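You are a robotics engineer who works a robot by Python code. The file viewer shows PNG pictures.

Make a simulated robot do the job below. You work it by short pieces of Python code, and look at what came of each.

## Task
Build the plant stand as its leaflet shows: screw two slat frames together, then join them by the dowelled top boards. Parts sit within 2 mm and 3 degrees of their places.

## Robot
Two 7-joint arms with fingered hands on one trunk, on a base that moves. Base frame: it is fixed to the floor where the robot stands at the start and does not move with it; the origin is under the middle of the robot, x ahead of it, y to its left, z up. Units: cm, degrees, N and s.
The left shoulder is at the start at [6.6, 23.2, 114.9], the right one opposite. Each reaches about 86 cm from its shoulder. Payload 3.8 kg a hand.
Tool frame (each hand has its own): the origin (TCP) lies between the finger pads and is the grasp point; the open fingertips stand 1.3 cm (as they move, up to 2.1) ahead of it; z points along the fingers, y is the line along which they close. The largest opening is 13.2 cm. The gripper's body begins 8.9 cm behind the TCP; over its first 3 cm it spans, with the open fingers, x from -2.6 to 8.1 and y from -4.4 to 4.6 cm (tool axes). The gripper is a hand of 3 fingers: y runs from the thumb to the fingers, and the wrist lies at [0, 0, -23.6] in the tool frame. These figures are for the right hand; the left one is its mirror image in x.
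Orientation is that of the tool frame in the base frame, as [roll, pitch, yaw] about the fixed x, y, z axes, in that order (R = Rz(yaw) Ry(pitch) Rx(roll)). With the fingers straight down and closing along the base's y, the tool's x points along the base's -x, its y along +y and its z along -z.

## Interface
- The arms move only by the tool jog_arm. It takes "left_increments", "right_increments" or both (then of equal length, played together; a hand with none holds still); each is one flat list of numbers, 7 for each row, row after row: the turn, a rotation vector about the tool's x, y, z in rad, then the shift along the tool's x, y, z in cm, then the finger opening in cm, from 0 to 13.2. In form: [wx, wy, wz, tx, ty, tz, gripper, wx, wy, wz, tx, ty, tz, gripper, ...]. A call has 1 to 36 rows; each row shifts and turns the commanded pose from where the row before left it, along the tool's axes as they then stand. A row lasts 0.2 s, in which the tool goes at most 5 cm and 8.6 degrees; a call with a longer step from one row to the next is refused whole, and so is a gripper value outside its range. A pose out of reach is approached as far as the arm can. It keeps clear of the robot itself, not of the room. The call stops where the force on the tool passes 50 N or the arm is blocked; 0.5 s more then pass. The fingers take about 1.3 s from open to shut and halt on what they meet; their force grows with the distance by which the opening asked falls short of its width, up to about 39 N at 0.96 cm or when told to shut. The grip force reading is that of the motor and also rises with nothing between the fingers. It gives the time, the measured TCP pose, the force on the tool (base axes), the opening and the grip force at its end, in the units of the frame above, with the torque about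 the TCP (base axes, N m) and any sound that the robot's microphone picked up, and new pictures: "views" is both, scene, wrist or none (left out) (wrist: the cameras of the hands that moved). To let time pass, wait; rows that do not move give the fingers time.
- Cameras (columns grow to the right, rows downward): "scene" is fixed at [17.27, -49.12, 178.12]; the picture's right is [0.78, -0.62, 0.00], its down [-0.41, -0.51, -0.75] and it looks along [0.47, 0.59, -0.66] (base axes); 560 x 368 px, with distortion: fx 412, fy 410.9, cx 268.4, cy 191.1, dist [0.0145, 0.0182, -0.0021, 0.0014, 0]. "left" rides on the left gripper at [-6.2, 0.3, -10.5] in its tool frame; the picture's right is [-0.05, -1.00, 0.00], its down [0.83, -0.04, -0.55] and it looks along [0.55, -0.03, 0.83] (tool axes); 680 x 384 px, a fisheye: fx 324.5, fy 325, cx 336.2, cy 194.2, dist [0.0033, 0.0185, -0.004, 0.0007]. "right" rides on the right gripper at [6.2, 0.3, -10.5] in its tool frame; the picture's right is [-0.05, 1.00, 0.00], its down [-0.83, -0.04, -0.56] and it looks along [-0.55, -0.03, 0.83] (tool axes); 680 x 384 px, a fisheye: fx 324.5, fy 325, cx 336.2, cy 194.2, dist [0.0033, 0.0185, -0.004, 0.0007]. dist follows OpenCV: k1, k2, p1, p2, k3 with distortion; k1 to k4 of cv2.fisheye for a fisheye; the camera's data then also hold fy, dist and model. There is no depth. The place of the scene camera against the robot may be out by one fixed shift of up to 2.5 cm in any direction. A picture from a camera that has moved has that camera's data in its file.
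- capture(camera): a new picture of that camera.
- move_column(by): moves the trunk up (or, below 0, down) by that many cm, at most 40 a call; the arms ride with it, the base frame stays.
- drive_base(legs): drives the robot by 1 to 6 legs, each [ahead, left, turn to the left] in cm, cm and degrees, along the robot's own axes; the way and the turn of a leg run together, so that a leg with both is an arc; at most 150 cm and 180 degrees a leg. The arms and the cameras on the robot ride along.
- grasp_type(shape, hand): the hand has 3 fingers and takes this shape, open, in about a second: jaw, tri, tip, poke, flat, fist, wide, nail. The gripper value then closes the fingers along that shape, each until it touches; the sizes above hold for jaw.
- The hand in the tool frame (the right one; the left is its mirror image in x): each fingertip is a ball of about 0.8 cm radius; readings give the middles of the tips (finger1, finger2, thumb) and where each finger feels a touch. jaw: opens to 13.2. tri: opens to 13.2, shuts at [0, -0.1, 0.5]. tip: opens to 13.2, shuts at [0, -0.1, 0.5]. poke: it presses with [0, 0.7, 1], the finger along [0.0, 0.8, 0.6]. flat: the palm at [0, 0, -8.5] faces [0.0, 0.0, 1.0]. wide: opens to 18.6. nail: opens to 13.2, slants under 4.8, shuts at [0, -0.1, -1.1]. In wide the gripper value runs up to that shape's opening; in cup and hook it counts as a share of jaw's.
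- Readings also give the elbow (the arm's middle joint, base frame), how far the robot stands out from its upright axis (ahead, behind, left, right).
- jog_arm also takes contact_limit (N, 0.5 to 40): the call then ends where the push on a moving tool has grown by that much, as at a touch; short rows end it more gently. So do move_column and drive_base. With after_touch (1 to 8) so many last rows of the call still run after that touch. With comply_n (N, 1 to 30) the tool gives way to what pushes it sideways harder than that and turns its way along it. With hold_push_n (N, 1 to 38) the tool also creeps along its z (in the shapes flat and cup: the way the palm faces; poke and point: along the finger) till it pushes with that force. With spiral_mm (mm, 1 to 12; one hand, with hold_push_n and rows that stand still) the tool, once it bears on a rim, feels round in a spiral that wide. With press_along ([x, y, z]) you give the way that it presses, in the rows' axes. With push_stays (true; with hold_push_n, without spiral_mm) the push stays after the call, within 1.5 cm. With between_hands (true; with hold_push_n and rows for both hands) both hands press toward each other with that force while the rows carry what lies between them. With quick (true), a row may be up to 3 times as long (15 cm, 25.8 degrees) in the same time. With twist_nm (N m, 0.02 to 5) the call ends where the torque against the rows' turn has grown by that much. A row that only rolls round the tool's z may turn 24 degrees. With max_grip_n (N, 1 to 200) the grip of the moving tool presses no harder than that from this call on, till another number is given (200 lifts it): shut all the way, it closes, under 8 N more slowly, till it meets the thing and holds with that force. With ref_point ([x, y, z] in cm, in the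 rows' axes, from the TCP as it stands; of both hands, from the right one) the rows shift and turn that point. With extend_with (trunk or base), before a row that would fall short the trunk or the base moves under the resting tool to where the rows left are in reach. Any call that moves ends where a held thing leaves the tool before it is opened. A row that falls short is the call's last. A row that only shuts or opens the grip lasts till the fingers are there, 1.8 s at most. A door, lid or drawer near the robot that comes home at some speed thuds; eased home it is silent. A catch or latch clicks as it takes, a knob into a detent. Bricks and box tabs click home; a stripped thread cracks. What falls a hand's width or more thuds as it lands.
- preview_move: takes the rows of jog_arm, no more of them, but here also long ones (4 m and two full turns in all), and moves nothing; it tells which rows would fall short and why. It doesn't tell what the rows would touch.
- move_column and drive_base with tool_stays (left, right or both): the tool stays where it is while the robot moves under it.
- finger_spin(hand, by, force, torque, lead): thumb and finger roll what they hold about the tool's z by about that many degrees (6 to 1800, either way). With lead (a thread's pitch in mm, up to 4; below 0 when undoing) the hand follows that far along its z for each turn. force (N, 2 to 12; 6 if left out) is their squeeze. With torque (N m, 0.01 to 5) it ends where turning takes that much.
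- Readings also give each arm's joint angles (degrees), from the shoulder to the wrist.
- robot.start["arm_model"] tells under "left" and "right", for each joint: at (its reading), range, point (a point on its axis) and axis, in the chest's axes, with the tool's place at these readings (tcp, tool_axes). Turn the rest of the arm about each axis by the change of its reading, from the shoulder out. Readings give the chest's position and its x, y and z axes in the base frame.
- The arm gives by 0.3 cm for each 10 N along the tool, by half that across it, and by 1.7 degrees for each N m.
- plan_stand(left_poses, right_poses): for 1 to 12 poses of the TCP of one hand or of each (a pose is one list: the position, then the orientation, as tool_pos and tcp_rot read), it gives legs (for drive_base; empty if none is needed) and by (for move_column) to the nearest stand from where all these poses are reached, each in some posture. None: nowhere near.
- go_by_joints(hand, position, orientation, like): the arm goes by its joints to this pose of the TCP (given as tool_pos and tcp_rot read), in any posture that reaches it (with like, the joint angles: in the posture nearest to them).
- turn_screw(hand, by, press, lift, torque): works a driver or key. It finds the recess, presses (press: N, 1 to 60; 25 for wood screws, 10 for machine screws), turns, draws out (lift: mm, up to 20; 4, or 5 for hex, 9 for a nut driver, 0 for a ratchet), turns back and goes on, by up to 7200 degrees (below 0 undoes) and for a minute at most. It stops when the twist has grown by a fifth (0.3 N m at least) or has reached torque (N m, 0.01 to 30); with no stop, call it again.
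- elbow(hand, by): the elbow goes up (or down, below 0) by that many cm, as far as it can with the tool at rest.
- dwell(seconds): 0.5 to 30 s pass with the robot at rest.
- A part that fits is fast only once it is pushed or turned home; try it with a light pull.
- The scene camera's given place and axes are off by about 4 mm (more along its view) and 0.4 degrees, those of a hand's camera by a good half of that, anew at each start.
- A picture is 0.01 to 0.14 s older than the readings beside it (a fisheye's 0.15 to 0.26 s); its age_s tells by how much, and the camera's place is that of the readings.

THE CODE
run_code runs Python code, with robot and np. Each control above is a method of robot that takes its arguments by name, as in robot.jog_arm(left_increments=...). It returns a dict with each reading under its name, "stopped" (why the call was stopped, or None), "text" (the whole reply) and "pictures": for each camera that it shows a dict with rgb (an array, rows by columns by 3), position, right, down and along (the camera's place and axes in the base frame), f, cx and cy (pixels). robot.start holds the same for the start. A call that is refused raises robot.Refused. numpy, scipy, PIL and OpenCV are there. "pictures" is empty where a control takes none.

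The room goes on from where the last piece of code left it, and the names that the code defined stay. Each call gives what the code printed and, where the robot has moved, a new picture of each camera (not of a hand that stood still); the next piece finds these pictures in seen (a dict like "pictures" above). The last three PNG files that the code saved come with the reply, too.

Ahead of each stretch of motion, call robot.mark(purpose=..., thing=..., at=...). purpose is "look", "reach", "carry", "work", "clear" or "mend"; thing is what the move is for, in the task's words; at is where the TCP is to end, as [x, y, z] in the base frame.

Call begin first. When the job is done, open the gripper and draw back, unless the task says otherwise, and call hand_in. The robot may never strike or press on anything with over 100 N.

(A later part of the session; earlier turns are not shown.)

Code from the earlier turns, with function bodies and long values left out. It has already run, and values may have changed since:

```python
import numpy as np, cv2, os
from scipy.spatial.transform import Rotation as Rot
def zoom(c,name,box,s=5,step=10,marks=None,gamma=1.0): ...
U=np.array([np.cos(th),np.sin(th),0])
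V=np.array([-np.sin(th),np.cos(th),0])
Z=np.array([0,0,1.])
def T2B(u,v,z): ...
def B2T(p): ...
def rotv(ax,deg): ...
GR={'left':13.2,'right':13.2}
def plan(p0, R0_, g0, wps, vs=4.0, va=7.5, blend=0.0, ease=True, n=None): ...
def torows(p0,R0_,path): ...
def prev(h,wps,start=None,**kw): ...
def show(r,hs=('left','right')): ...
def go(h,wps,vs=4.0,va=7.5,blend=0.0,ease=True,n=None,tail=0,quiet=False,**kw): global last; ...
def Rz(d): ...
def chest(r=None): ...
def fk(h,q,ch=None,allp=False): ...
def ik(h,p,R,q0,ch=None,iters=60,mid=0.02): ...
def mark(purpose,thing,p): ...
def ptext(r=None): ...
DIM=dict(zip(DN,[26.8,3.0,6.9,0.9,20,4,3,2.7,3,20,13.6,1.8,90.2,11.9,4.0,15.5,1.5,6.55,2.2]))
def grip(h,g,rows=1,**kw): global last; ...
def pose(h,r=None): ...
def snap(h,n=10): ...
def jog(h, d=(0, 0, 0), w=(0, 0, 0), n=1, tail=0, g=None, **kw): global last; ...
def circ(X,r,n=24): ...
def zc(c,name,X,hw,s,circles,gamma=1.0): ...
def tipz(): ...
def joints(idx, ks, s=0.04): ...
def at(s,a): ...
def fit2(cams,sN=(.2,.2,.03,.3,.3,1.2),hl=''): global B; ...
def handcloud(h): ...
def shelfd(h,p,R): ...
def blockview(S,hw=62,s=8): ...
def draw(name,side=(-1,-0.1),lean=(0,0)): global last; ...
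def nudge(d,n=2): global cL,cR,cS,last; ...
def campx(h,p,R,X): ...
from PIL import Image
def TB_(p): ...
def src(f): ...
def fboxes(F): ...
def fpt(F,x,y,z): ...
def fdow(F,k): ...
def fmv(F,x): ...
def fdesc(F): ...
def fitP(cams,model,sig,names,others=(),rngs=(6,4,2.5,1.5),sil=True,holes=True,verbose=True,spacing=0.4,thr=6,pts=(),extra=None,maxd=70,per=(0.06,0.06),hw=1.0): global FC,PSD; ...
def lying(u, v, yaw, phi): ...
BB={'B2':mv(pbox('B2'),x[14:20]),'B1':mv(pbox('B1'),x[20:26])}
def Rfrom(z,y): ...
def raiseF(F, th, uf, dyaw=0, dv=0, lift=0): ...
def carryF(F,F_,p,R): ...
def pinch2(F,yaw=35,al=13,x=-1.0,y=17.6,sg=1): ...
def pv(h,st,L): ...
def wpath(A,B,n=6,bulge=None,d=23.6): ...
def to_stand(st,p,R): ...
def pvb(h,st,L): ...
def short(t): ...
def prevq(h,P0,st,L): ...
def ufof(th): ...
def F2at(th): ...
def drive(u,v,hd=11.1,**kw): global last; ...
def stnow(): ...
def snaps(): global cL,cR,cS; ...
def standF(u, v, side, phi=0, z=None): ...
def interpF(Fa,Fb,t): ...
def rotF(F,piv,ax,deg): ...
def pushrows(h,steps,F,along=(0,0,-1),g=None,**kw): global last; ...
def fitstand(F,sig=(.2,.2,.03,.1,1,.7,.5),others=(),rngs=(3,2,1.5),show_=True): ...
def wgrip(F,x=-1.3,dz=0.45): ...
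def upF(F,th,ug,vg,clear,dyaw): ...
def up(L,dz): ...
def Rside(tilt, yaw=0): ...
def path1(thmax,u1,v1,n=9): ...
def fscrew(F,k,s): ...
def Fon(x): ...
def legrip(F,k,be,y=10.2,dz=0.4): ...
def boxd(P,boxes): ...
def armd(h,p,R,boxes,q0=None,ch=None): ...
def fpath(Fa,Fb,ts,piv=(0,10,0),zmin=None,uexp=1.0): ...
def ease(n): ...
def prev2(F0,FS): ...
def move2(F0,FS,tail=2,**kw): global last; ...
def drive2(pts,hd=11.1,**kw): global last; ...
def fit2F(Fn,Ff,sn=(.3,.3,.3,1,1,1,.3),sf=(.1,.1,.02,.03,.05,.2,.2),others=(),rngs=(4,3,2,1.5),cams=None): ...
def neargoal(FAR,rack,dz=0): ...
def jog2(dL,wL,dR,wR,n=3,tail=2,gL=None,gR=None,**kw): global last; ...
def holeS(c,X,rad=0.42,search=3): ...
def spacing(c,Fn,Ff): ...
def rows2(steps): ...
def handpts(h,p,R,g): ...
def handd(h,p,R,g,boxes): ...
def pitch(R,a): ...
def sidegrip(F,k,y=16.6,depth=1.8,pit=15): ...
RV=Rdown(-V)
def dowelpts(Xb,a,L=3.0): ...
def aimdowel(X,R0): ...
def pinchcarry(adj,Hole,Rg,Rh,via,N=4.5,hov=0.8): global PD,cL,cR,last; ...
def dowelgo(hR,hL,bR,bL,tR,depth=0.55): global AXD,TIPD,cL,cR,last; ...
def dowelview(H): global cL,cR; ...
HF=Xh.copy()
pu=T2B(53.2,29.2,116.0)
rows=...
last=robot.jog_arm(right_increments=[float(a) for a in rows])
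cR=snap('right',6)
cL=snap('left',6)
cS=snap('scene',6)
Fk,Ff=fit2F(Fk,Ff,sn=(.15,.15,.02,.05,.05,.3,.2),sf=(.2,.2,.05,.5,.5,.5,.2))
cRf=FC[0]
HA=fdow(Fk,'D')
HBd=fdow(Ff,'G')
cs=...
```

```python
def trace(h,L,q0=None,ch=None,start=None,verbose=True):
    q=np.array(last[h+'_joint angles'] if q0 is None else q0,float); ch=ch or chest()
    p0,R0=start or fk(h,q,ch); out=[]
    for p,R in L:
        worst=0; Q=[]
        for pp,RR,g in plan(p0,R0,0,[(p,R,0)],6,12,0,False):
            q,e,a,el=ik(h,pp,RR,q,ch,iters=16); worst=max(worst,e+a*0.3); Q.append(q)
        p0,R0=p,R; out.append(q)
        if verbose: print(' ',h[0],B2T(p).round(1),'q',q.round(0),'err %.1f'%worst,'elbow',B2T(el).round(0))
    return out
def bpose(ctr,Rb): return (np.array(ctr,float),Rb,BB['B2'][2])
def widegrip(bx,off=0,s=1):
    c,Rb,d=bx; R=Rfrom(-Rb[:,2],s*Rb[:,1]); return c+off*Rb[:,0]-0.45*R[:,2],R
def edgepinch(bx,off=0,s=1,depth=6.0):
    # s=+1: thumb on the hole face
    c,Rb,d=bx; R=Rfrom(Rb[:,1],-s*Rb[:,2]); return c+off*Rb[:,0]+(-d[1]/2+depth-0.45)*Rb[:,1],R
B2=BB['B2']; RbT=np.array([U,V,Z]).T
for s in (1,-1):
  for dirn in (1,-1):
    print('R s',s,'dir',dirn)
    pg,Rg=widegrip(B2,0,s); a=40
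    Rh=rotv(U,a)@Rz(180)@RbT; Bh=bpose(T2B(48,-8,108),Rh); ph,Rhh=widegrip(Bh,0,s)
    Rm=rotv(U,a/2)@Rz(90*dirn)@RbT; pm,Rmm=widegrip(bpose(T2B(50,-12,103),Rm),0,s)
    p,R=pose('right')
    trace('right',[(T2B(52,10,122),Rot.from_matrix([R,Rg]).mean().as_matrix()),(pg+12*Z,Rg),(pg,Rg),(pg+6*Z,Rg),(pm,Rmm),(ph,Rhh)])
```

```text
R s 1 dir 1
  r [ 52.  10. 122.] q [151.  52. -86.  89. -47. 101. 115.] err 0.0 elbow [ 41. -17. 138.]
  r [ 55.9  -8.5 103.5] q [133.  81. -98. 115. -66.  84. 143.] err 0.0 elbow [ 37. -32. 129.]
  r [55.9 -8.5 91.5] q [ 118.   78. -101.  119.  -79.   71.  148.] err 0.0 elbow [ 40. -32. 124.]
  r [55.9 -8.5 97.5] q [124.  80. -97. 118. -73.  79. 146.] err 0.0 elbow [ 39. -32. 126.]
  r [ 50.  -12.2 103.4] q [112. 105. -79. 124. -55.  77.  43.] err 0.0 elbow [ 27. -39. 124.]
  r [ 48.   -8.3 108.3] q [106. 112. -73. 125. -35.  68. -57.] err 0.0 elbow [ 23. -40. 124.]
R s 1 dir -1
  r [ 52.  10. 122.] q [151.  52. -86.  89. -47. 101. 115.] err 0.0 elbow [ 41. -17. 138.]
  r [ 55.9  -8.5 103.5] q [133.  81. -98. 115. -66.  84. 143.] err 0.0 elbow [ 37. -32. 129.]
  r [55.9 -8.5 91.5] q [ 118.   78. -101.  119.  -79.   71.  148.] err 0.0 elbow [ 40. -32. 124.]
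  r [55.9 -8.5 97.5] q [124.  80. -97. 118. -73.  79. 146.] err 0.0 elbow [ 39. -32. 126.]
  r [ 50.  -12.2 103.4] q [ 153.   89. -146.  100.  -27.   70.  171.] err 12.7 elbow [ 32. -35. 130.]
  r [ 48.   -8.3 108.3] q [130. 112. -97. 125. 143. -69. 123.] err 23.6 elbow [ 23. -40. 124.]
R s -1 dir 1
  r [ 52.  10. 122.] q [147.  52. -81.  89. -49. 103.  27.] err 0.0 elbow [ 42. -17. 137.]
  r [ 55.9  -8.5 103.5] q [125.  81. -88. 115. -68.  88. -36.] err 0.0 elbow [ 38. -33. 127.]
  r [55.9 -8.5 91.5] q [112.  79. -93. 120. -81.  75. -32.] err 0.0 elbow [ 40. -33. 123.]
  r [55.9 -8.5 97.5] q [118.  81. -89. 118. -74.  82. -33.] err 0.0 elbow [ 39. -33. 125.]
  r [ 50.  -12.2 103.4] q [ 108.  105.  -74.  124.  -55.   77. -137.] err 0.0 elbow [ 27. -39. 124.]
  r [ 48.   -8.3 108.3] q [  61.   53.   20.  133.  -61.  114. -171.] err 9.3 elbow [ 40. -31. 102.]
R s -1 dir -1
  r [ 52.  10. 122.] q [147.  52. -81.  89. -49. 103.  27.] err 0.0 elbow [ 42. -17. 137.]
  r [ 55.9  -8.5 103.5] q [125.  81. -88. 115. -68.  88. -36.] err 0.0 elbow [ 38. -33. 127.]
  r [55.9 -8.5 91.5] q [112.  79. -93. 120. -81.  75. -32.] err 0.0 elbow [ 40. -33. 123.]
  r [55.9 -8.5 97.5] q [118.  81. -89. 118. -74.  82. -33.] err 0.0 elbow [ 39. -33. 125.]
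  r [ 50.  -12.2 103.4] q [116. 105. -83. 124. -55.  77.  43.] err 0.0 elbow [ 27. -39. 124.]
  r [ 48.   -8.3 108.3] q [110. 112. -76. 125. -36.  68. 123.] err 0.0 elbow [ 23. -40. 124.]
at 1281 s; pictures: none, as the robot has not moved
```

```python
a=35
Rh=rotv(U,a)@Rz(180)@RbT; Bh=bpose(T2B(48.5,-4,116),Rh)
Rf=np.array([U,-V,-Z]).T; Bf=bpose(T2B(48.55,24.6,110.15+0.87+1.3),Rf)
pL0,RL0=pose('left')
for s in (1,-1):
  ph,Rhh=edgepinch(Bh,0,s); pf,Rff=edgepinch(Bf,0,s)
  for dirn in (1,-1):
    print('L s',s,'dir',dirn)
    Rm=rotv(Rhh[:,2],90*dirn)@Rhh; Rm2=rotv(Rhh[:,2],179.9*dirn)@Rhh
    trace('left',[(T2B(55.5,38,109),RL0),(T2B(52,36,122),Rot.from_matrix([RL0,Rhh]).mean().as_matrix()),(ph-14*Rhh[:,2],Rhh),(ph,Rhh),(T2B(48.5,4,127),Rm),(T2B(48.5,18,124),Rm2),(pf+3*Z,Rff),(pf,Rff),(pf+9*V,Rff)])
```

```text
L s 1 dir 1
  l [ 55.5  38.  109. ] q [  38.   63.   11.  101.  -44.   85. -144.] err 0.0 elbow [ 30.  66. 100.]
  l [ 52.  36. 122.] q [ 49.  90.   7. 107. -30.  75. -89.] err 0.0 elbow [ 29.  69. 115.]
  l [ 48.5   8.5 124.7] q [117.  63. -49. 114. -56.  57.  -3.] err 0.0 elbow [ 45.  55. 126.]
  l [ 48.5  -3.  116.7] q [119.  46. -62. 113. -77.  45.  10.] err 0.0 elbow [ 49.  46. 124.]
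  l [ 48.5   4.  127. ] q [116.  49. -40. 107. -67.  66. -84.] err 0.0 elbow [ 49.  48. 124.]
  l [ 48.5  18.  124. ] q [  90.   35.    4.  117.  -75.  105. -171.] err 0.0 elbow [ 50.  47. 109.]
  l [ 48.5  25.8 115.3] q [  65.    7.   43.  136.  -75.  114. -171.] err 6.4 elbow [43. 38. 92.]
  l [ 48.5  25.8 112.3] q [  61.    6.   42.  138.  -74.  114. -171.] err 8.2 elbow [41. 38. 90.]
  l [ 48.5  34.8 112.3] q [  58.   16.   53.  131.  -61.  114. -171.] err 9.0 elbow [41. 45. 90.]
L s 1 dir -1
  l [ 55.5  38.  109. ] q [  38.   63.   11.  101.  -44.   85. -144.] err 0.0 elbow [ 30.  66. 100.]
  l [ 52.  36. 122.] q [ 49.  90.   7. 107. -30.  75. -89.] err 0.0 elbow [ 29.  69. 115.]
  l [ 48.5   8.5 124.7] q [117.  63. -49. 114. -56.  57.  -3.] err 0.0 elbow [ 45.  55. 126.]
  l [ 48.5  -3.  116.7] q [119.  46. -62. 113. -77.  45.  10.] err 0.0 elbow [ 49.  46. 124.]
  l [ 48.5   4.  127. ] q [128.  58. -58. 108. -54.  54.  88.] err 0.0 elbow [ 45.  51. 130.]
  l [ 48.5  18.  124. ] q [135.  87. -78. 119. -28.  52. 149.] err 0.0 elbow [ 34.  62. 130.]
  l [ 48.5  25.8 115.3] q [ 94. 105. -79. 131.  23.  45.  69.] err 0.0 elbow [ 27.  68. 122.]
  l [ 48.5  25.8 112.3] q [ 90. 103. -81. 130.  23.  45.  64.] err 0.0 elbow [ 27.  68. 122.]
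  l [ 48.5  34.8 112.3] q [ 85. 112. -82. 121.  20.  64.  65.] err 0.0 elbow [ 23.  69. 123.]
L s -1 dir 1
  l [ 55.5  38.  109. ] q [  38.   63.   11.  101.  -44.   85. -144.] err 0.0 elbow [ 30.  66. 100.]
  l [ 52.  36. 122.] q [  66.   59.   17.  101.  -50.  103. -158.] err 0.0 elbow [ 40.  62. 106.]
  l [ 48.5   8.5 124.7] q [  99.   35.  -14.  113.  -80.   90. -170.] err 0.0 elbow [ 51.  45. 114.]
  l [ 48.5  -3.  116.7] q [ 101.   30.  -37.  112.  -93.   71. -168.] err 0.0 elbow [ 52.  41. 113.]
  l [ 48.5   4.  127. ] q [ 169.   58. -120.  108. -163.  -36. -155.] err 20.1 elbow [ 34.  48. 142.]
  l [ 48.5  18.  124. ] q [ 169.   59. -115.   82. -163.  -82. -171.] err 36.0 elbow [ 34.  49. 142.]
  l [ 48.5  25.8 115.3] q [ 169.   29. -146.  143. -163.   15. -171.] err 54.4 elbow [ 37.  33. 143.]
  l [ 48.5  25.8 112.3] q [ 169.   22. -146.  143. -163.   16. -171.] err 53.4 elbow [ 36.  29. 142.]
  l [ 48.5  34.8 112.3] q [ 169.   17. -146.  143. -163.   13. -171.] err 61.3 elbow [ 36.  26. 141.]
L s -1 dir -1
  l [ 55.5  38.  109. ] q [  38.   63.   11.  101.  -44.   85. -144.] err 0.0 elbow [ 30.  66. 100.]
  l [ 52.  36. 122.] q [  66.   59.   17.  101.  -50.  103. -158.] err 0.0 elbow [ 40.  62. 106.]
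  l [ 48.5   8.5 124.7] q [  99.   35.  -14.  113.  -80.   90. -170.] err 0.0 elbow [ 51.  45. 114.]
  l [ 48.5  -3.  116.7] q [ 101.   30.  -37.  112.  -93.   71. -168.] err 0.0 elbow [ 52.  41. 113.]
  l [ 48.5   4.  127. ] q [113.  46. -35. 107. -71.  71. -82.] err 0.0 elbow [ 49.  47. 122.]
  l [ 48.5  18.  124. ] q [104.  77. -37. 118. -46.  64. -14.] err 0.0 elbow [ 40.  62. 122.]
  l [ 48.5  25.8 115.3] q [ 34.  79.  -1. 128. -20.  44. -66.] err 0.0 elbow [ 27.  69. 107.]
  l [ 48.5  25.8 112.3] q [ 31.  76.  -3. 128. -22.  45. -69.] err 0.0 elbow [ 27.  69. 105.]
  l [ 48.5  34.8 112.3] q [ 15.  77.  14. 118. -16.  62. -74.] err 0.0 elbow [ 22.  70. 105.]
at 1283 s; pictures: none, as the robot has not moved
```

```python
pv1=T2B(49,3,121); Rv1=Rz(-10)@RV
print(prev('right',[(T2B(52,24,119.5),RV,1.7),(pv1,Rv1,1.7)]))
mark('reach','top board',widegrip(B2)[0])
go('right',[(T2B(52.5,25,119.5),RV,4),(pv1,Rv1,13.2)],blend=1.0)
last=robot.grasp_type(shape='wide',hand='right'); GR['right']=18.6; show(last,('right',)); print(last['right_fingertips'])
snaps()
Fk,Ff=fit2F(Fk,Ff,sn=(.15,.15,.02,.05,.05,.3,.2),sf=(.2,.2,.05,.3,.3,.5,.2))
H4=spacing(cS,Fk,Ff)
```

```text
every row is in reach
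right fingertips at the last pose, as now bent (base frame): [[46.1, 11.1, 120.4], [46.0, 13.5, 120.4], [49.4, 12.3, 120.5]]
right T [ 49.14   2.91 120.95] rot [180.0, 0.4, -88.7] F [-0.3, -0.4, 0.2] w 11.79 gf 0.2 J [140.0, 64.1, -70.1, 102.8, -50.0, 107.3, 88.3]
  err [ 0.04 -0.04 -0.07] 0.45 t 1287.8
right T [ 49.15   2.94 120.96] rot [-180.0, 0.4, -88.8] F [-0.8, 0.2, 0.3] w 18.56 gf 0.0 J [140.0, 64.0, -70.2, 102.8, -50.0, 107.3, 88.3]
[[1.19, 10.25, -1.16], [-1.21, 10.24, -1.22], [0.04, -10.19, -1.5]]
fit [('right', 769, 0.2, 0.94), ('left', 418, 0.19, 0.92), ('scene', 512, 0.13, 0.95)] holes []
 x [-0.04 -0.02  0.    0.01 -0.04 -0.07  0.17  0.   -0.01  0.   -0.02  0.01 -0.14  0.  ] sd [0.03 0.04 0.02 0.04 0.04 0.04 0.1  0.04 0.04 0.02 0.09 0.05 0.04 0.12] cam [-0.07  0.03  0.09  0.06  0.07 -0.09 -0.04 -0.14  0.08 -0.03  0.11  0.02 -0.04  0.01 -0.    0.   -0.03 -0.  ]
near feet [41.95 17.59 90.21]  fx [-0.012, -1.0, 0.002] fy [-0.001, 0.002, 1.0] fz [-1.0, 0.012, -0.001] rack 0.19
far  feet [54.89 17.21 90.17]  fx [0.008, 1.0, 0.002] fy [0.001, -0.002, 1.0] fz [1.0, -0.008, -0.001] rack 0.34
  left [ 42.07  29.36 110.15] [ 55.    29.09 110.15] spacing 12.93
  right [ 41.79   5.77 110.2 ] [ 54.82   5.49 110.11] spacing 13.03
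{'nl': [43.06, 29.21, 110.17], 'nr': [41.82, 5.59, 110.17], 'fl': None, 'fr': [54.89, 5.38, 110.17]}
nr fr 13.071 [13.07 -0.21  0.  ]
nl nr 23.645 [ -1.24 -23.61   0.  ]
at 1293 s; pictures: scene, right
```

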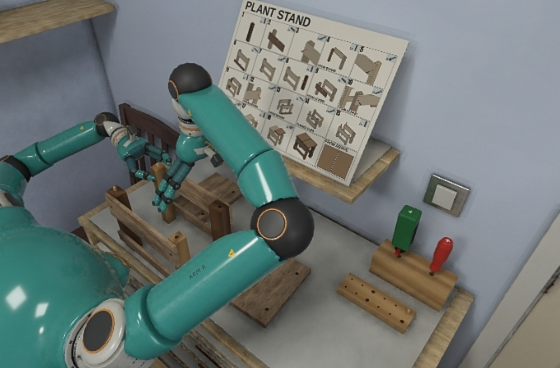

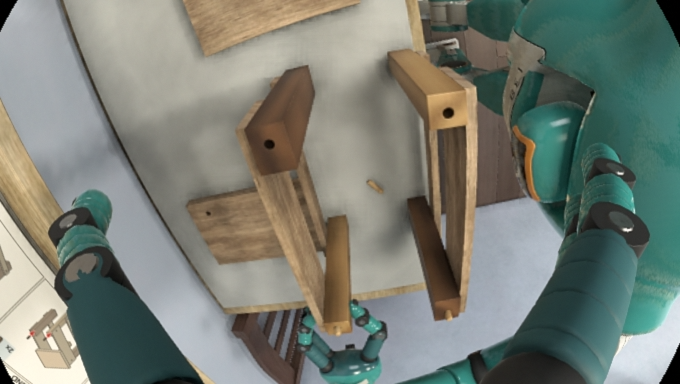

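```python
c=FC[0]; c['rgb']=cR['rgb']
ims=[]
for nm,X in (('nl',fdow(Fk,'D')),('fl',fdow(Ff,'G')),('nr',fdow(Fk,'G')),('fr',fdow(Ff,'D'))):
    cs=[(circ(X,0.41),(255,0,0))]+([(circ(X+1.0*Z,0.29),(255,255,0))] if nm[1]=='l' else [])
    zc(c,'t.png',X+(0.5*Z if nm[1]=='l' else 0),16,15,cs,gamma=0.8); ims.append(np.array(Image.open('t.png')))
Image.fromarray(np.vstack([np.hstack(ims[:2]),np.hstack(ims[2:])])).save('a.png')
zoom(cS,'b.png',(90,90,250,230),6,10,gamma=0.7); zoom(cR,'c.png',(210,290,330,384),7,10,gamma=0.7)
```

```text
at 1293 s; pictures: a.png, b.png, c.png
```

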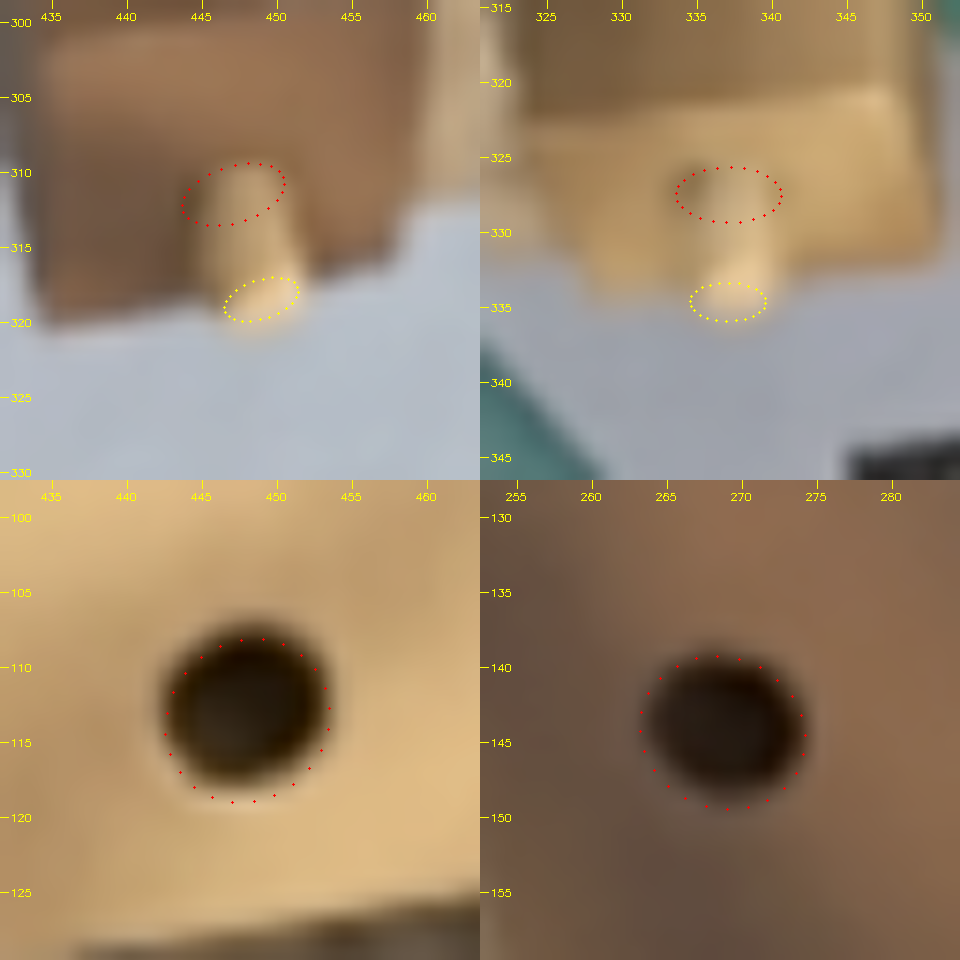

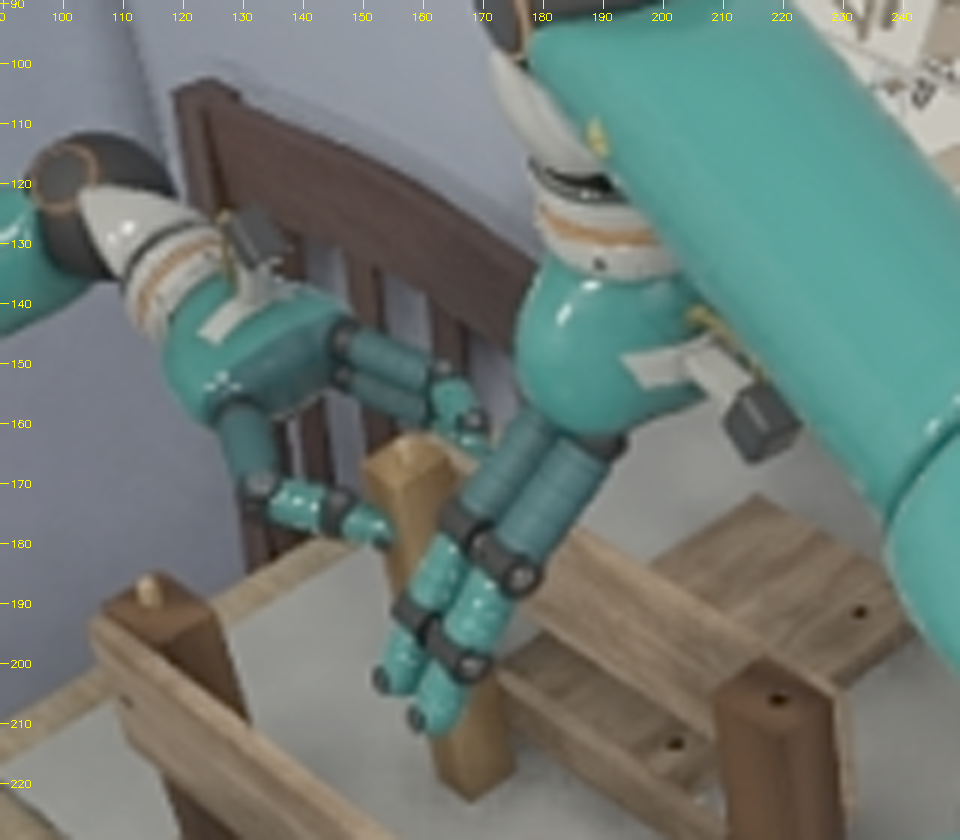

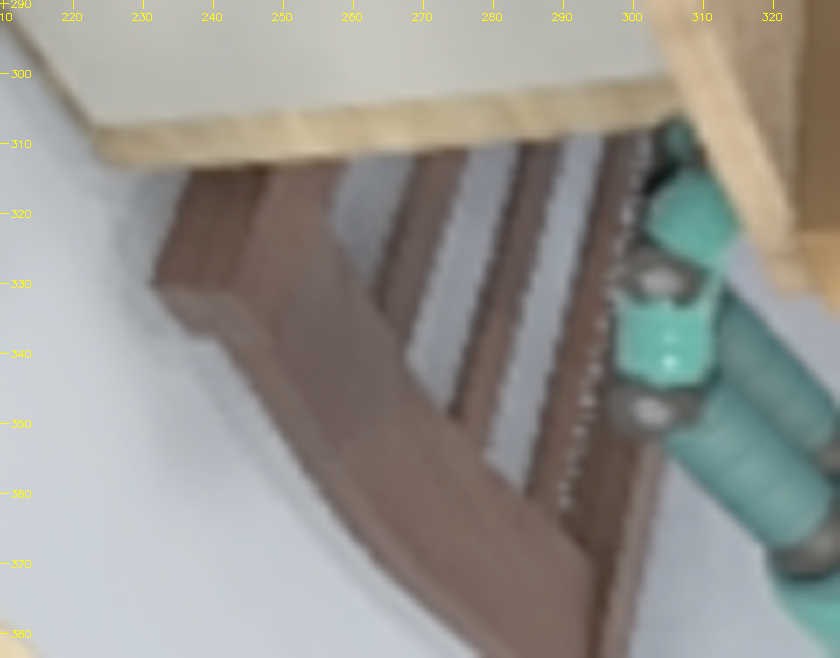

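```python
pL,RL=pose('left')
mark('carry','slat frame',pL+T2B(0.07,0.2,0))
jog('left',(0.07,0.21,0.0),n=3,tail=2)
snaps()
Fk,Ff=fit2F(Fk,Ff,sn=(.1,.1,.02,.05,.05,.2,.1),sf=(.2,.2,.05,.3,.3,.5,.1))
```

```text
left T [ 55.55  29.97 106.96] rot [-179.2, 75.1, 101.1] F [0.8, -0.9, 2.3] w 3.23 gf 30.0 J [41.8, 69.9, -6.7, 110.0, -41.0, 65.5, -148.7]
fit [('right', 762, 0.2, 0.94), ('left', 416, 0.18, 0.93), ('scene', 501, 0.14, 0.94)] holes []
 x [-0.01 -0.04  0.    0.01 -0.03  0.01  0.05 -0.07  0.18 -0.01 -0.    0.15 -0.47 -0.01] sd [0.03 0.04 0.02 0.04 0.04 0.04 0.07 0.03 0.04 0.02 0.08 0.05 0.04 0.08] cam [-0.05  0.04  0.08  0.04  0.09 -0.11 -0.07 -0.15  0.05 -0.03  0.11  0.05 -0.04  0.01 -0.   -0.01 -0.02 -0.01]
near feet [41.93 17.56 90.21]  fx [-0.012, -1.0, 0.002] fy [-0.001, 0.002, 1.0] fz [-1.0, 0.012, -0.001] rack 0.24
far  feet [54.82 17.39 90.15]  fx [0.016, 1.0, 0.002] fy [0.004, -0.002, 1.0] fz [1.0, -0.016, -0.004] rack 0.32
  left [ 42.05  29.31 110.15] [ 55.08  29.27 110.14] spacing 13.03
  right [ 41.77   5.72 110.2 ] [ 54.71   5.68 110.1 ] spacing 12.93
at 1301 s; pictures: scene
```

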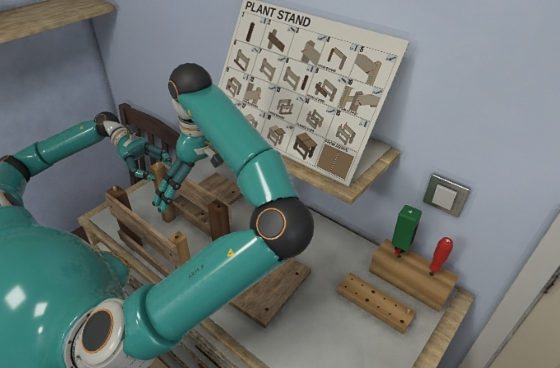

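```python
jog('left',(-0.04,-0.02,0.0),w=(0,-0.15,0.5),n=3,tail=2)
snaps()
Fk,Ff=fit2F(Fk,Ff,sn=(.1,.1,.02,.05,.05,.2,.1),sf=(.2,.2,.05,.3,.3,.5,.1))
```

```text
left T [ 55.56  29.96 106.96] rot [-179.6, 75.1, 101.2] F [-0.1, -0.3, 4.6] w 3.23 gf 29.9 J [41.4, 70.0, -6.4, 110.4, -41.2, 64.9, -148.6]
fit [('right', 767, 0.2, 0.95), ('left', 419, 0.19, 0.93), ('scene', 499, 0.13, 0.95)] holes []
 x [ 0.    0.01  0.    0.01 -0.02  0.01  0.05 -0.01  0.01  0.01  0.02  0.05  0.01 -0.01] sd [0.03 0.04 0.02 0.04 0.04 0.04 0.07 0.03 0.04 0.02 0.08 0.05 0.04 0.08] cam [-0.04  0.03  0.09  0.06  0.08 -0.11 -0.08 -0.16  0.06 -0.03  0.12  0.04 -0.04  0.01 -0.01 -0.01 -0.03 -0.01]
near feet [41.93 17.57 90.21]  fx [-0.012, -1.0, 0.002] fy [-0.001, 0.002, 1.0] fz [-1.0, 0.012, -0.001] rack 0.29
far  feet [54.81 17.4  90.16]  fx [0.016, 1.0, 0.002] fy [0.004, -0.002, 1.0] fz [1.0, -0.016, -0.005] rack 0.31
  left [ 42.04  29.3  110.16] [ 55.09  29.27 110.15] spacing 13.05
  right [ 41.77   5.71 110.2 ] [ 54.72   5.67 110.1 ] spacing 12.95
at 1309 s; pictures: scene
```

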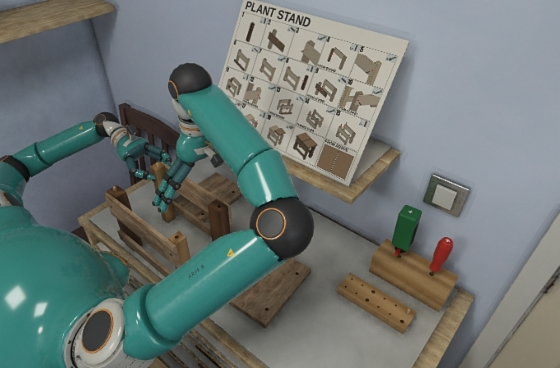

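```python
jog('left',(-0.03,0.0,0.03),w=(0,-0.2,1.1),n=3,tail=2)
snaps()
Fk,Ff=fit2F(Fk,Ff,sn=(.1,.1,.02,.05,.05,.2,.1),sf=(.2,.2,.05,.3,.3,.8,.1)); print(last['left_wrist_torque'])
```

```text
left T [ 55.45  30.05 106.91] rot [178.9, 75.2, 100.4] F [-0.1, -0.6, 2.5] w 3.23 gf 29.8 J [40.3, 70.4, -5.7, 111.5, -41.6, 63.6, -148.4]
fit [('right', 768, 0.19, 0.95), ('left', 418, 0.19, 0.92), ('scene', 498, 0.15, 0.94)] holes []
 x [ 0.01  0.02  0.   -0.01 -0.01 -0.02  0.01  0.02 -0.01  0.   -0.07 -0.29  0.05 -0.01] sd [0.03 0.04 0.02 0.04 0.04 0.04 0.07 0.03 0.04 0.02 0.08 0.05 0.04 0.08] cam [-0.05  0.03  0.09  0.05  0.08 -0.09 -0.05 -0.18  0.06 -0.05  0.11  0.02 -0.04  0.01 -0.   -0.   -0.03 -0.01]
near feet [41.95 17.59 90.22]  fx [-0.012, -1.0, 0.002] fy [-0.002, 0.002, 1.0] fz [-1.0, 0.012, -0.002] rack 0.30
far  feet [54.83 17.39 90.16]  fx [0.015, 1.0, 0.001] fy [-0.001, -0.001, 1.0] fz [1.0, -0.015, 0.001] rack 0.30
  left [ 42.05  29.32 110.16] [ 55.    29.28 110.14] spacing 12.95
  right [ 41.77   5.73 110.2 ] [ 54.65   5.68 110.12] spacing 12.88
[0.01, 0.06, -0.12]
at 1316 s; pictures: scene
```

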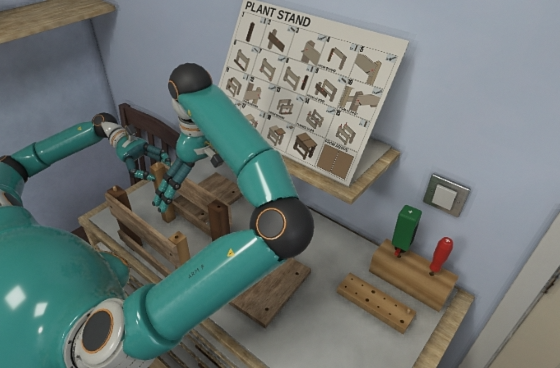

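```python
jog('left',(0.04,0.0,0.03),w=(0,0,1.7),n=4,tail=2)
snaps()
Fk,Ff=fit2F(Fk,Ff,sn=(.1,.1,.02,.05,.05,.2,.1),sf=(.2,.2,.05,.3,.3,.8,.1)); print(last['left_wrist_torque'])
```

```text
left T [ 55.5   30.04 106.92] rot [179.1, 75.2, 102.6] F [0.3, 0.6, 0.6] w 3.23 gf 29.9 J [39.0, 71.1, -4.9, 112.9, -42.1, 61.5, -147.4]
fit [('right', 767, 0.19, 0.95), ('left', 416, 0.16, 0.95), ('scene', 511, 0.15, 0.94)] holes []
 x [-0.01 -0.01 -0.   -0.02 -0.01  0.02  0.    0.27 -0.01  0.01  0.03  0.23  1.41  0.01] sd [0.03 0.04 0.02 0.04 0.04 0.04 0.07 0.03 0.04 0.02 0.08 0.05 0.04 0.08] cam [-0.04  0.04  0.1   0.05  0.07 -0.12 -0.05 -0.18  0.05 -0.06  0.13  0.05 -0.04  0.01 -0.   -0.   -0.03 -0.01]
near feet [41.94 17.58 90.21]  fx [-0.011, -1.0, 0.002] fy [-0.002, 0.002, 1.0] fz [-1.0, 0.011, -0.002] rack 0.31
far  feet [55.11 17.38 90.17]  fx [-0.01, 1.0, 0.001] fy [0.003, -0.001, 1.0] fz [1.0, 0.01, -0.003] rack 0.30
  left [ 42.03  29.31 110.15] [ 55.06  29.26 110.15] spacing 13.03
  right [ 41.76   5.72 110.21] [ 55.29   5.66 110.12] spacing 13.53
[-0.01, 0.01, -0.16]
at 1324 s; pictures: scene
```

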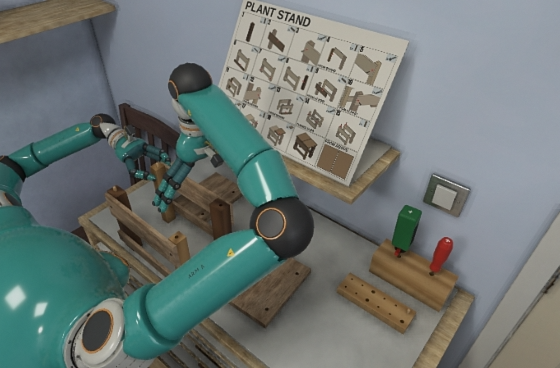

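```python
jog('left',(-0.03,0.0,0.0),w=(0,0,-3.2),n=5,tail=2)
snaps()
Fk,Ff=fit2F(Fk,Ff,sn=(.1,.1,.02,.05,.05,.2,.1),sf=(.3,.2,.05,.3,.3,1.2,.1),rngs=(6,4,3,2,1.5)); print(last['left_wrist_torque'])
```

```text
left T [ 55.39  30.03 107.02] rot [179.4, 75.0, 100.0] F [0.5, 0.7, 0.8] w 3.22 gf 29.8 J [41.2, 70.0, -6.1, 110.7, -41.4, 64.9, -148.6]
fit [('right', 765, 0.18, 0.95), ('left', 413, 0.16, 0.96), ('scene', 510, 0.14, 0.94)] holes []
 x [-0.01  0.    0.01  0.    0.   -0.01 -0.    0.01  0.01 -0.01  0.03 -0.39 -0.19 -0.02] sd [0.03 0.04 0.02 0.04 0.04 0.04 0.07 0.03 0.04 0.02 0.08 0.05 0.04 0.08] cam [-0.03  0.02  0.09  0.05  0.07 -0.1  -0.11 -0.14  0.07 -0.03  0.08  0.02 -0.04  0.01 -0.01 -0.01 -0.03 -0.01]
near feet [41.93 17.58 90.22]  fx [-0.012, -1.0, 0.002] fy [-0.002, 0.002, 1.0] fz [-1.0, 0.012, -0.002] rack 0.30
far  feet [55.11 17.39 90.17]  fx [-0.006, 1.0, 0.002] fy [-0.003, -0.002, 1.0] fz [1.0, 0.006, 0.003] rack 0.29
  left [ 42.03  29.32 110.16] [ 54.97  29.25 110.15] spacing 12.94
  right [ 41.76   5.72 110.21] [ 55.12   5.66 110.11] spacing 13.37
[-0.01, 0.02, 0.07]
at 1332 s; pictures: scene
```

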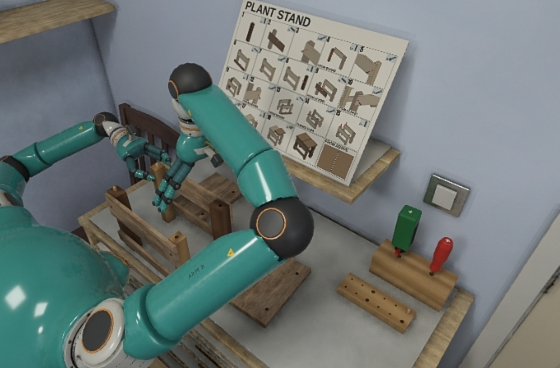

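```python
jog('left',(0.03,0.0,0.0),w=(0,0,-1.5),n=4,tail=2)
snaps()
Fk,Ff=fit2F(Fk,fmv(Ff,np.array([-.15,0,0,0,0,-.7,0])),sn=(.1,.1,.02,.05,.05,.2,.1),sf=(.3,.2,.05,.3,.3,1.2,.1),rngs=(6,4,3,2,1.5)); print(last['left_wrist_torque'])
```

```text
left T [ 55.42  30.02 107.03] rot [179.4, 75.0, 98.8] F [0.9, 0.4, 0.1] w 3.23 gf 30.2 J [42.5, 69.4, -6.9, 109.4, -41.1, 66.6, -149.2]
fit [('right', 763, 0.17, 0.95), ('left', 406, 0.16, 0.95), ('scene', 510, 0.14, 0.94)] holes []
 x [ 0.01 -0.01  0.   -0.   -0.    0.   -0.    0.15 -0.    0.    0.01 -0.01  0.49  0.01] sd [0.03 0.04 0.02 0.04 0.04 0.04 0.07 0.04 0.04 0.02 0.08 0.05 0.04 0.08] cam [-0.04  0.03  0.08  0.05  0.07 -0.11 -0.07 -0.12  0.07 -0.05  0.12  0.05 -0.04  0.01 -0.01 -0.   -0.03 -0.01]
near feet [41.94 17.57 90.23]  fx [-0.012, -1.0, 0.002] fy [-0.002, 0.002, 1.0] fz [-1.0, 0.012, -0.002] rack 0.30
far  feet [55.11 17.39 90.17]  fx [-0.003, 1.0, 0.002] fy [-0.004, -0.002, 1.0] fz [1.0, 0.003, 0.004] rack 0.29
  left [ 42.04  29.31 110.16] [ 55.01  29.25 110.15] spacing 12.97
  right [ 41.76   5.71 110.22] [ 55.07   5.65 110.11] spacing 13.31
[0.0, -0.01, 0.26]
at 1340 s; pictures: scene
```

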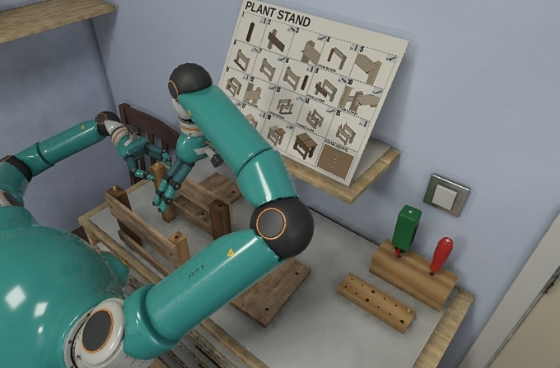

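```python
jog('left',(0.03,0.0,0.02),w=(0,0,-1.0),n=4,tail=2)
snaps()
Fk,Ff=fit2F(Fk,fmv(Ff,np.array([-.1,0,0,0,0,-.5,0])),sn=(.1,.1,.02,.05,.05,.2,.1),sf=(.3,.2,.05,.3,.3,1.2,.1),rngs=(6,4,3,2,1.5)); print(last['left_wrist_torque'])
```

```text
left T [ 55.54  30.05 107.06] rot [179.3, 75.0, 97.8] F [0.9, -0.1, -1.1] w 3.23 gf 30.5 J [43.3, 68.9, -7.3, 108.6, -40.9, 67.8, -149.6]
fit [('right', 766, 0.18, 0.95), ('left', 410, 0.19, 0.94), ('scene', 499, 0.14, 0.93)] holes []
 x [-0.    0.01  0.01 -0.   -0.   -0.01 -0.01 -0.19  0.02  0.01 -0.02  0.04 -0.9  -0.01] sd [0.03 0.04 0.02 0.04 0.04 0.04 0.07 0.04 0.04 0.02 0.08 0.05 0.04 0.08] cam [-0.03  0.03  0.08  0.04  0.06 -0.1  -0.11 -0.14  0.1  -0.04  0.08  0.01 -0.04  0.01 -0.   -0.   -0.03 -0.01]
near feet [41.93 17.58 90.23]  fx [-0.012, -1.0, 0.002] fy [-0.002, 0.002, 1.0] fz [-1.0, 0.012, -0.002] rack 0.29
far  feet [54.82 17.4  90.17]  fx [0.022, 1.0, 0.002] fy [-0.003, -0.002, 1.0] fz [1.0, -0.022, 0.003] rack 0.28
  left [ 42.04  29.32 110.17] [ 55.02  29.27 110.16] spacing 12.98
  right [ 41.76   5.72 110.22] [ 54.51   5.68 110.12] spacing 12.75
[-0.01, 0.01, 0.17]
at 1348 s; pictures: scene
```

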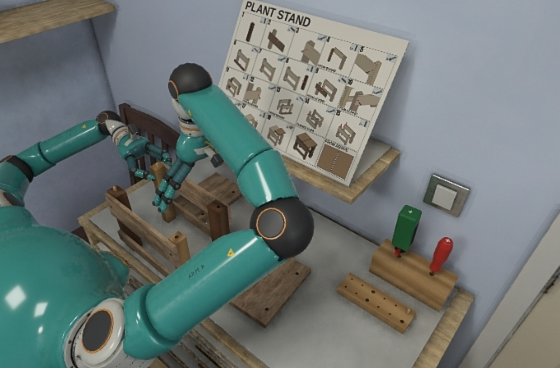

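```python
pr=fpt(Ff,-DIM['hs']+0.55,16.0,0.44); Rr=Rz(-1.2)@RV
print(B2T(pr),handd('right',pr,Rr,6.5,fboxes(Ff)+fboxes(Fk)),short(prev('right',[(pr+8*Z,Rr,6.5),(pr,Rr,6.5)])))
mark('reach','slat frame',pr)
go('right',[(pr+8*Z,Rr,6.6),(pr,Rr,6.2)],blend=0.8,vs=3.2,tail=1)
print(last['right_fingertips'],last.get('right_touch'))
grip('right',2.5,max_grip_n=20)
snaps()
Fk,Ff=fit2F(Fk,Ff,sn=(.1,.1,.02,.05,.05,.2,.1),sf=(.3,.2,.05,.3,.3,.8,.1),rngs=(6,4,3,2,1.5)); print(last['left_wrist_torque'],last['right_wrist_torque'],last['left_force'])
```

```text
[ 54.98   6.2  106.16] 1.31 ok
right T [ 54.83   6.11 106.13] rot [179.9, -0.3, -80.2] F [-0.2, 0.0, 0.2] w 6.7 gf 1.8 J [124.9, 57.4, -77.3, 107.5, -66.4, 92.3, 79.5]
  err [-0.12  0.    0.  ] 0.36 t 1353.1
[[1.25, 3.87, 0.62], [-1.16, 4.02, 0.52], [-0.05, -4.52, 0.4]] None
right grip 3.59 20.0 F [-1.6, 0.4, -1.5] tips [[1.2, 2.47, 0.42], [-1.2, 2.49, 0.46], [0.06, -2.52, 0.24]] 
left_touch: [[-1.17, 1.9, 0.49], [1.18, 1.83, 0.54], [-0.03, -2.01, 0.29]]
right_touch: [[1.23, 1.99, 0.55], [-1.22, 1.99, 0.47], [-0.01, -1.95, 0.44]]
stops so far: 2, the hardest at 83 N
fit [('right', 340, 0.22, 0.93), ('left', 396, 0.18, 0.93), ('scene', 535, 0.14, 0.95)] holes []
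 x [-0.03  0.04  0.   -0.    0.02  0.03 -0.03 -0.07  0.01  0.03 -0.06  0.19 -0.19 -0.04] sd [0.03 0.04 0.02 0.04 0.04 0.04 0.06 0.03 0.04 0.02 0.06 0.04 0.04 0.07] cam [-0.12 -0.    0.08  0.06 -0.03 -0.05 -0.07 -0.13  0.08 -0.04  0.06 -0.01 -0.05  0.01 -0.01 -0.01 -0.04 -0.01]
near feet [41.91 17.62 90.23]  fx [-0.011, -1.0, 0.002] fy [-0.001, 0.002, 1.0] fz [-1.0, 0.011, -0.001] rack 0.27
far  feet [54.75 17.41 90.21]  fx [0.025, 1.0, 0.0] fy [0.0, -0.0, 1.0] fz [1.0, -0.025, -0.0] rack 0.24
  left [ 42.01  29.37 110.17] [ 55.05  29.28 110.18] spacing 13.04
  right [ 41.75   5.77 110.22] [ 54.47   5.69 110.16] spacing 12.72
[0.0, -0.03, 0.21] [0.0, -0.04, 0.01] [1.0, 0.7, -0.2]
at 1363 s; pictures: scene, right
```

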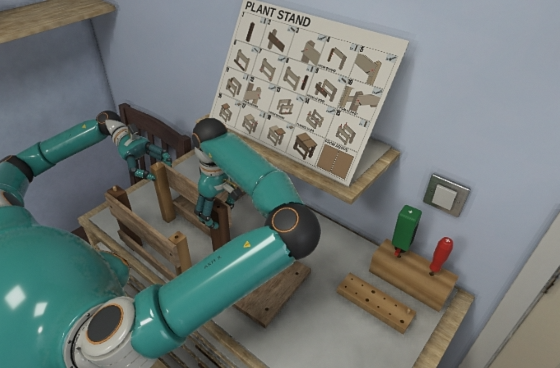

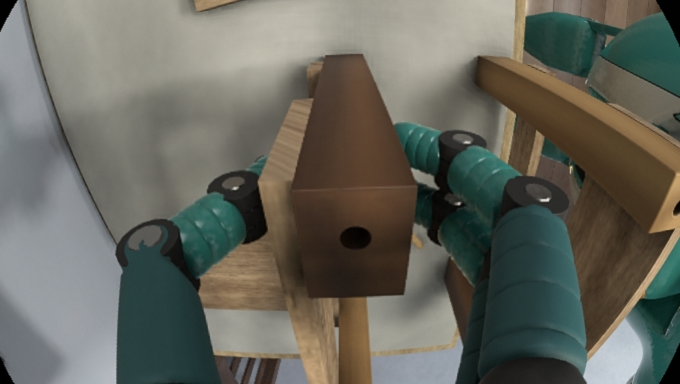

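```python
mark('carry','slat frame',pose('right')[0]+T2B(0.27,0,0))
rows={}
for h,du,wz in (('left',-0.055,3.2),('right',0.265,0.78)):
    p,R=pose(h); path=[]
    for s,dz in ((0.1,0.12),(0.4,0.25),(0.75,0.28),(1,0.25),(1,0.1),(1,0.0),(1,0),(1,0)):
        path.append((p+T2B(du*s,0,dz),Rz(wz*s)@R,GR[h]))
    rows[h+'_increments']=torows(p,R,path)
last=robot.jog_arm(**rows); show(last)
snaps()
Fk,Ff=fit2F(Fk,fmv(Ff,np.array([.1,0,0,0,0,.78,0])),sn=(.1,.1,.02,.05,.05,.2,.1),sf=(.2,.2,.05,.3,.3,.5,.1),rngs=(5,3,2,1.5)); print(last['left_wrist_torque'],last['right_wrist_torque'],last['left_force'])
```

```text
left T [ 55.5   30.09 107.07] rot [179.1, 75.2, 100.3] F [-0.1, 1.7, -0.7] w 3.23 gf 29.5 J [40.8, 69.9, -5.8, 110.9, -41.7, 64.5, -148.4]
right T [ 55.39   6.24 106.06] rot [-179.9, -0.4, -79.9] F [0.5, 0.0, -1.9] w 3.52 gf 20.4 J [124.8, 57.2, -77.3, 106.8, -66.7, 92.5, 78.5]
fit [('right', 337, 0.25, 0.96), ('left', 404, 0.18, 0.95), ('scene', 519, 0.12, 0.96)] holes []
 x [ 0.04  0.02 -0.01  0.02  0.01 -0.02  0.04  0.03  0.04  0.01 -0.02  0.27  0.15 -0.  ] sd [0.03 0.04 0.02 0.04 0.04 0.04 0.06 0.03 0.04 0.02 0.06 0.04 0.04 0.07] cam [-0.06  0.04  0.    0.07  0.08 -0.07 -0.05 -0.13  0.09 -0.05  0.07  0.04 -0.04  0.   -0.01  0.   -0.03 -0.  ]
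near feet [41.95 17.63 90.23]  fx [-0.012, -1.0, 0.002] fy [-0.001, 0.002, 1.0] fz [-1.0, 0.012, -0.001] rack 0.31
far  feet [54.88 17.45 90.22]  fx [0.009, 1.0, 0.0] fy [0.005, -0.0, 1.0] fz [1.0, -0.009, -0.005] rack 0.24
  left [ 42.06  29.36 110.17] [ 55.08  29.33 110.18] spacing 13.02
  right [ 41.78   5.77 110.21] [ 54.88   5.73 110.18] spacing 13.09
[0.01, -0.01, -0.06] [-0.01, -0.02, 0.08] [-0.1, 1.7, -0.7]
at 1371 s; pictures: scene, right
```

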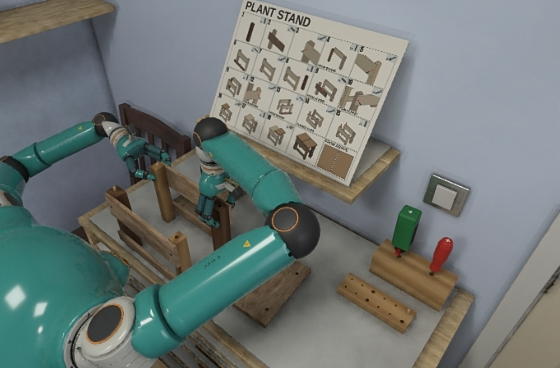

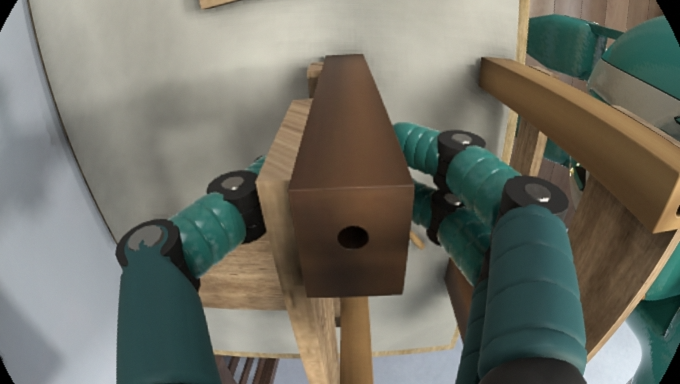

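```python
mark('clear','slat frame',pose('right')[0])
rows={}
for h,du,g0,g1 in (('left',0.03,3.25,5.4),('right',-0.02,3.5,5.8)):
    p,R=pose(h); path=[(p+T2B(du,0,-0.04),R,GR[h]),(p+T2B(du,0,-0.09),R,GR[h])]
    for g in (g0-0.4,g0,g0+0.35,g0+0.7,g0+1.2,g1,g1,g1): path.append((p+T2B(du,0,-0.09),R,g))
    rows[h+'_increments']=torows(p,R,path); GR[h]=g1
last=robot.jog_arm(**rows); show(last); ptext()
snaps()
Fk,Ff=fit2F(Fk,Ff,sn=(.1,.1,.02,.05,.05,.2,.1),sf=(.2,.2,.05,.3,.3,.5,.1),rngs=(5,3,2,1.5))
```

```text
left T [ 55.54  29.98 106.89] rot [179.0, 75.1, 100.2] F [-1.4, 0.8, 0.0] w 5.31 gf 0.0 J [40.8, 69.8, -6.0, 110.9, -41.9, 64.4, -148.4]
right T [ 55.16   6.06 106.09] rot [-179.9, -0.4, -79.3] F [-0.4, -0.2, -0.2] w 5.72 gf 0.0 J [124.7, 57.3, -77.2, 107.1, -66.7, 92.5, 78.2]
stops so far: 2, the hardest at 83 N
fit [('right', 363, 0.22, 0.93), ('left', 416, 0.18, 0.96), ('scene', 512, 0.13, 0.95)] holes []
 x [-0.03 -0.05  0.   -0.01 -0.   -0.03  0.02 -0.03 -0.07  0.   -0.01 -0.35 -0.11 -0.07] sd [0.03 0.04 0.02 0.04 0.04 0.04 0.06 0.03 0.04 0.02 0.07 0.04 0.04 0.07] cam [-0.1   0.06  0.12  0.07  0.05 -0.05 -0.06 -0.18  0.07 -0.07  0.07  0.01 -0.04  0.01 -0.01 -0.01 -0.03 -0.01]
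near feet [41.92 17.58 90.23]  fx [-0.012, -1.0, 0.002] fy [-0.001, 0.002, 1.0] fz [-1.0, 0.012, -0.001] rack 0.32
far  feet [54.85 17.38 90.22]  fx [0.011, 1.0, -0.0] fy [-0.001, 0.0, 1.0] fz [1.0, -0.011, 0.001] rack 0.17
  left [ 42.03  29.31 110.17] [ 54.96  29.24 110.18] spacing 12.92
  right [ 41.75   5.71 110.22] [ 54.71   5.64 110.19] spacing 12.96
at 1381 s; pictures: scene, right, left
```

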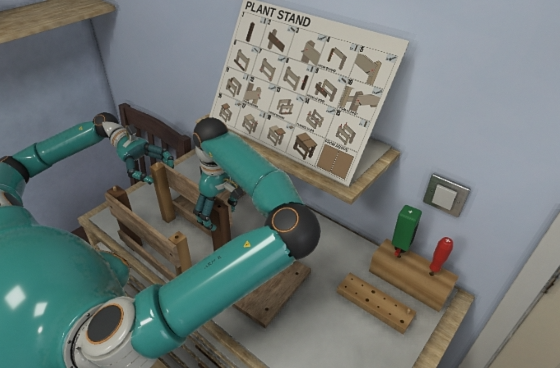

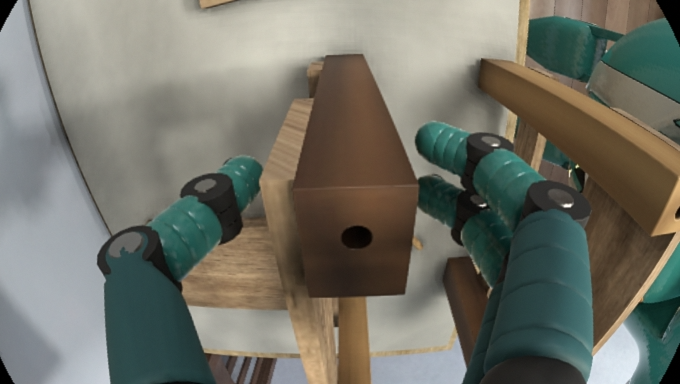

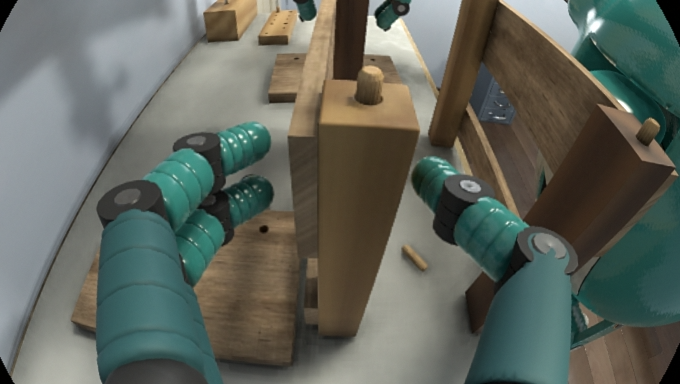

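```python
pg,Rg=widegrip(B2,0,1)
ph,Rhh=edgepinch(Bh,0,1)
pR,RR=pose('right'); pL,RL=pose('left')
WR=[(pR+8*Z,RR,6.5),(T2B(55.5,-3,114.5),Rot.from_matrix([RR,Rg]).mean().as_matrix(),11),(pg+T2B(0,-0.5,10),Rg,16)]
WL=[(pL+T2B(0,7,2),RL,5.4),(T2B(52,36,121),Rot.from_matrix([RL,Rhh]).mean().as_matrix(),5.4),(ph-24*Rhh[:,2],Rhh,5.4)]
print(short(prev('right',WR)),short(prev('left',WL)))
OB=fboxes(Ff)+fboxes(Fk)
for h,W in (('right',WR),('left',WL)):
    P=plan(*pose(h),GR[h],W,4,7.5,0.8); print(h,len(P),[handd(h,p,R,g,OB) for p,R,g in P][::2], min(shelfd(h,p,R) for p,R,g in P))
```

```text
ok ok
right 15 [1.05, 2.87, 3.44, 3.47, 2.73, 1.08, 0.24, 0.89] 6.040938498534587
left 16 [0.68, 4.56, 5.51, 6.82, 8.63, 9.89, 13.54, 17.0] 16.316661055735494
at 1381 s; pictures: scene
```

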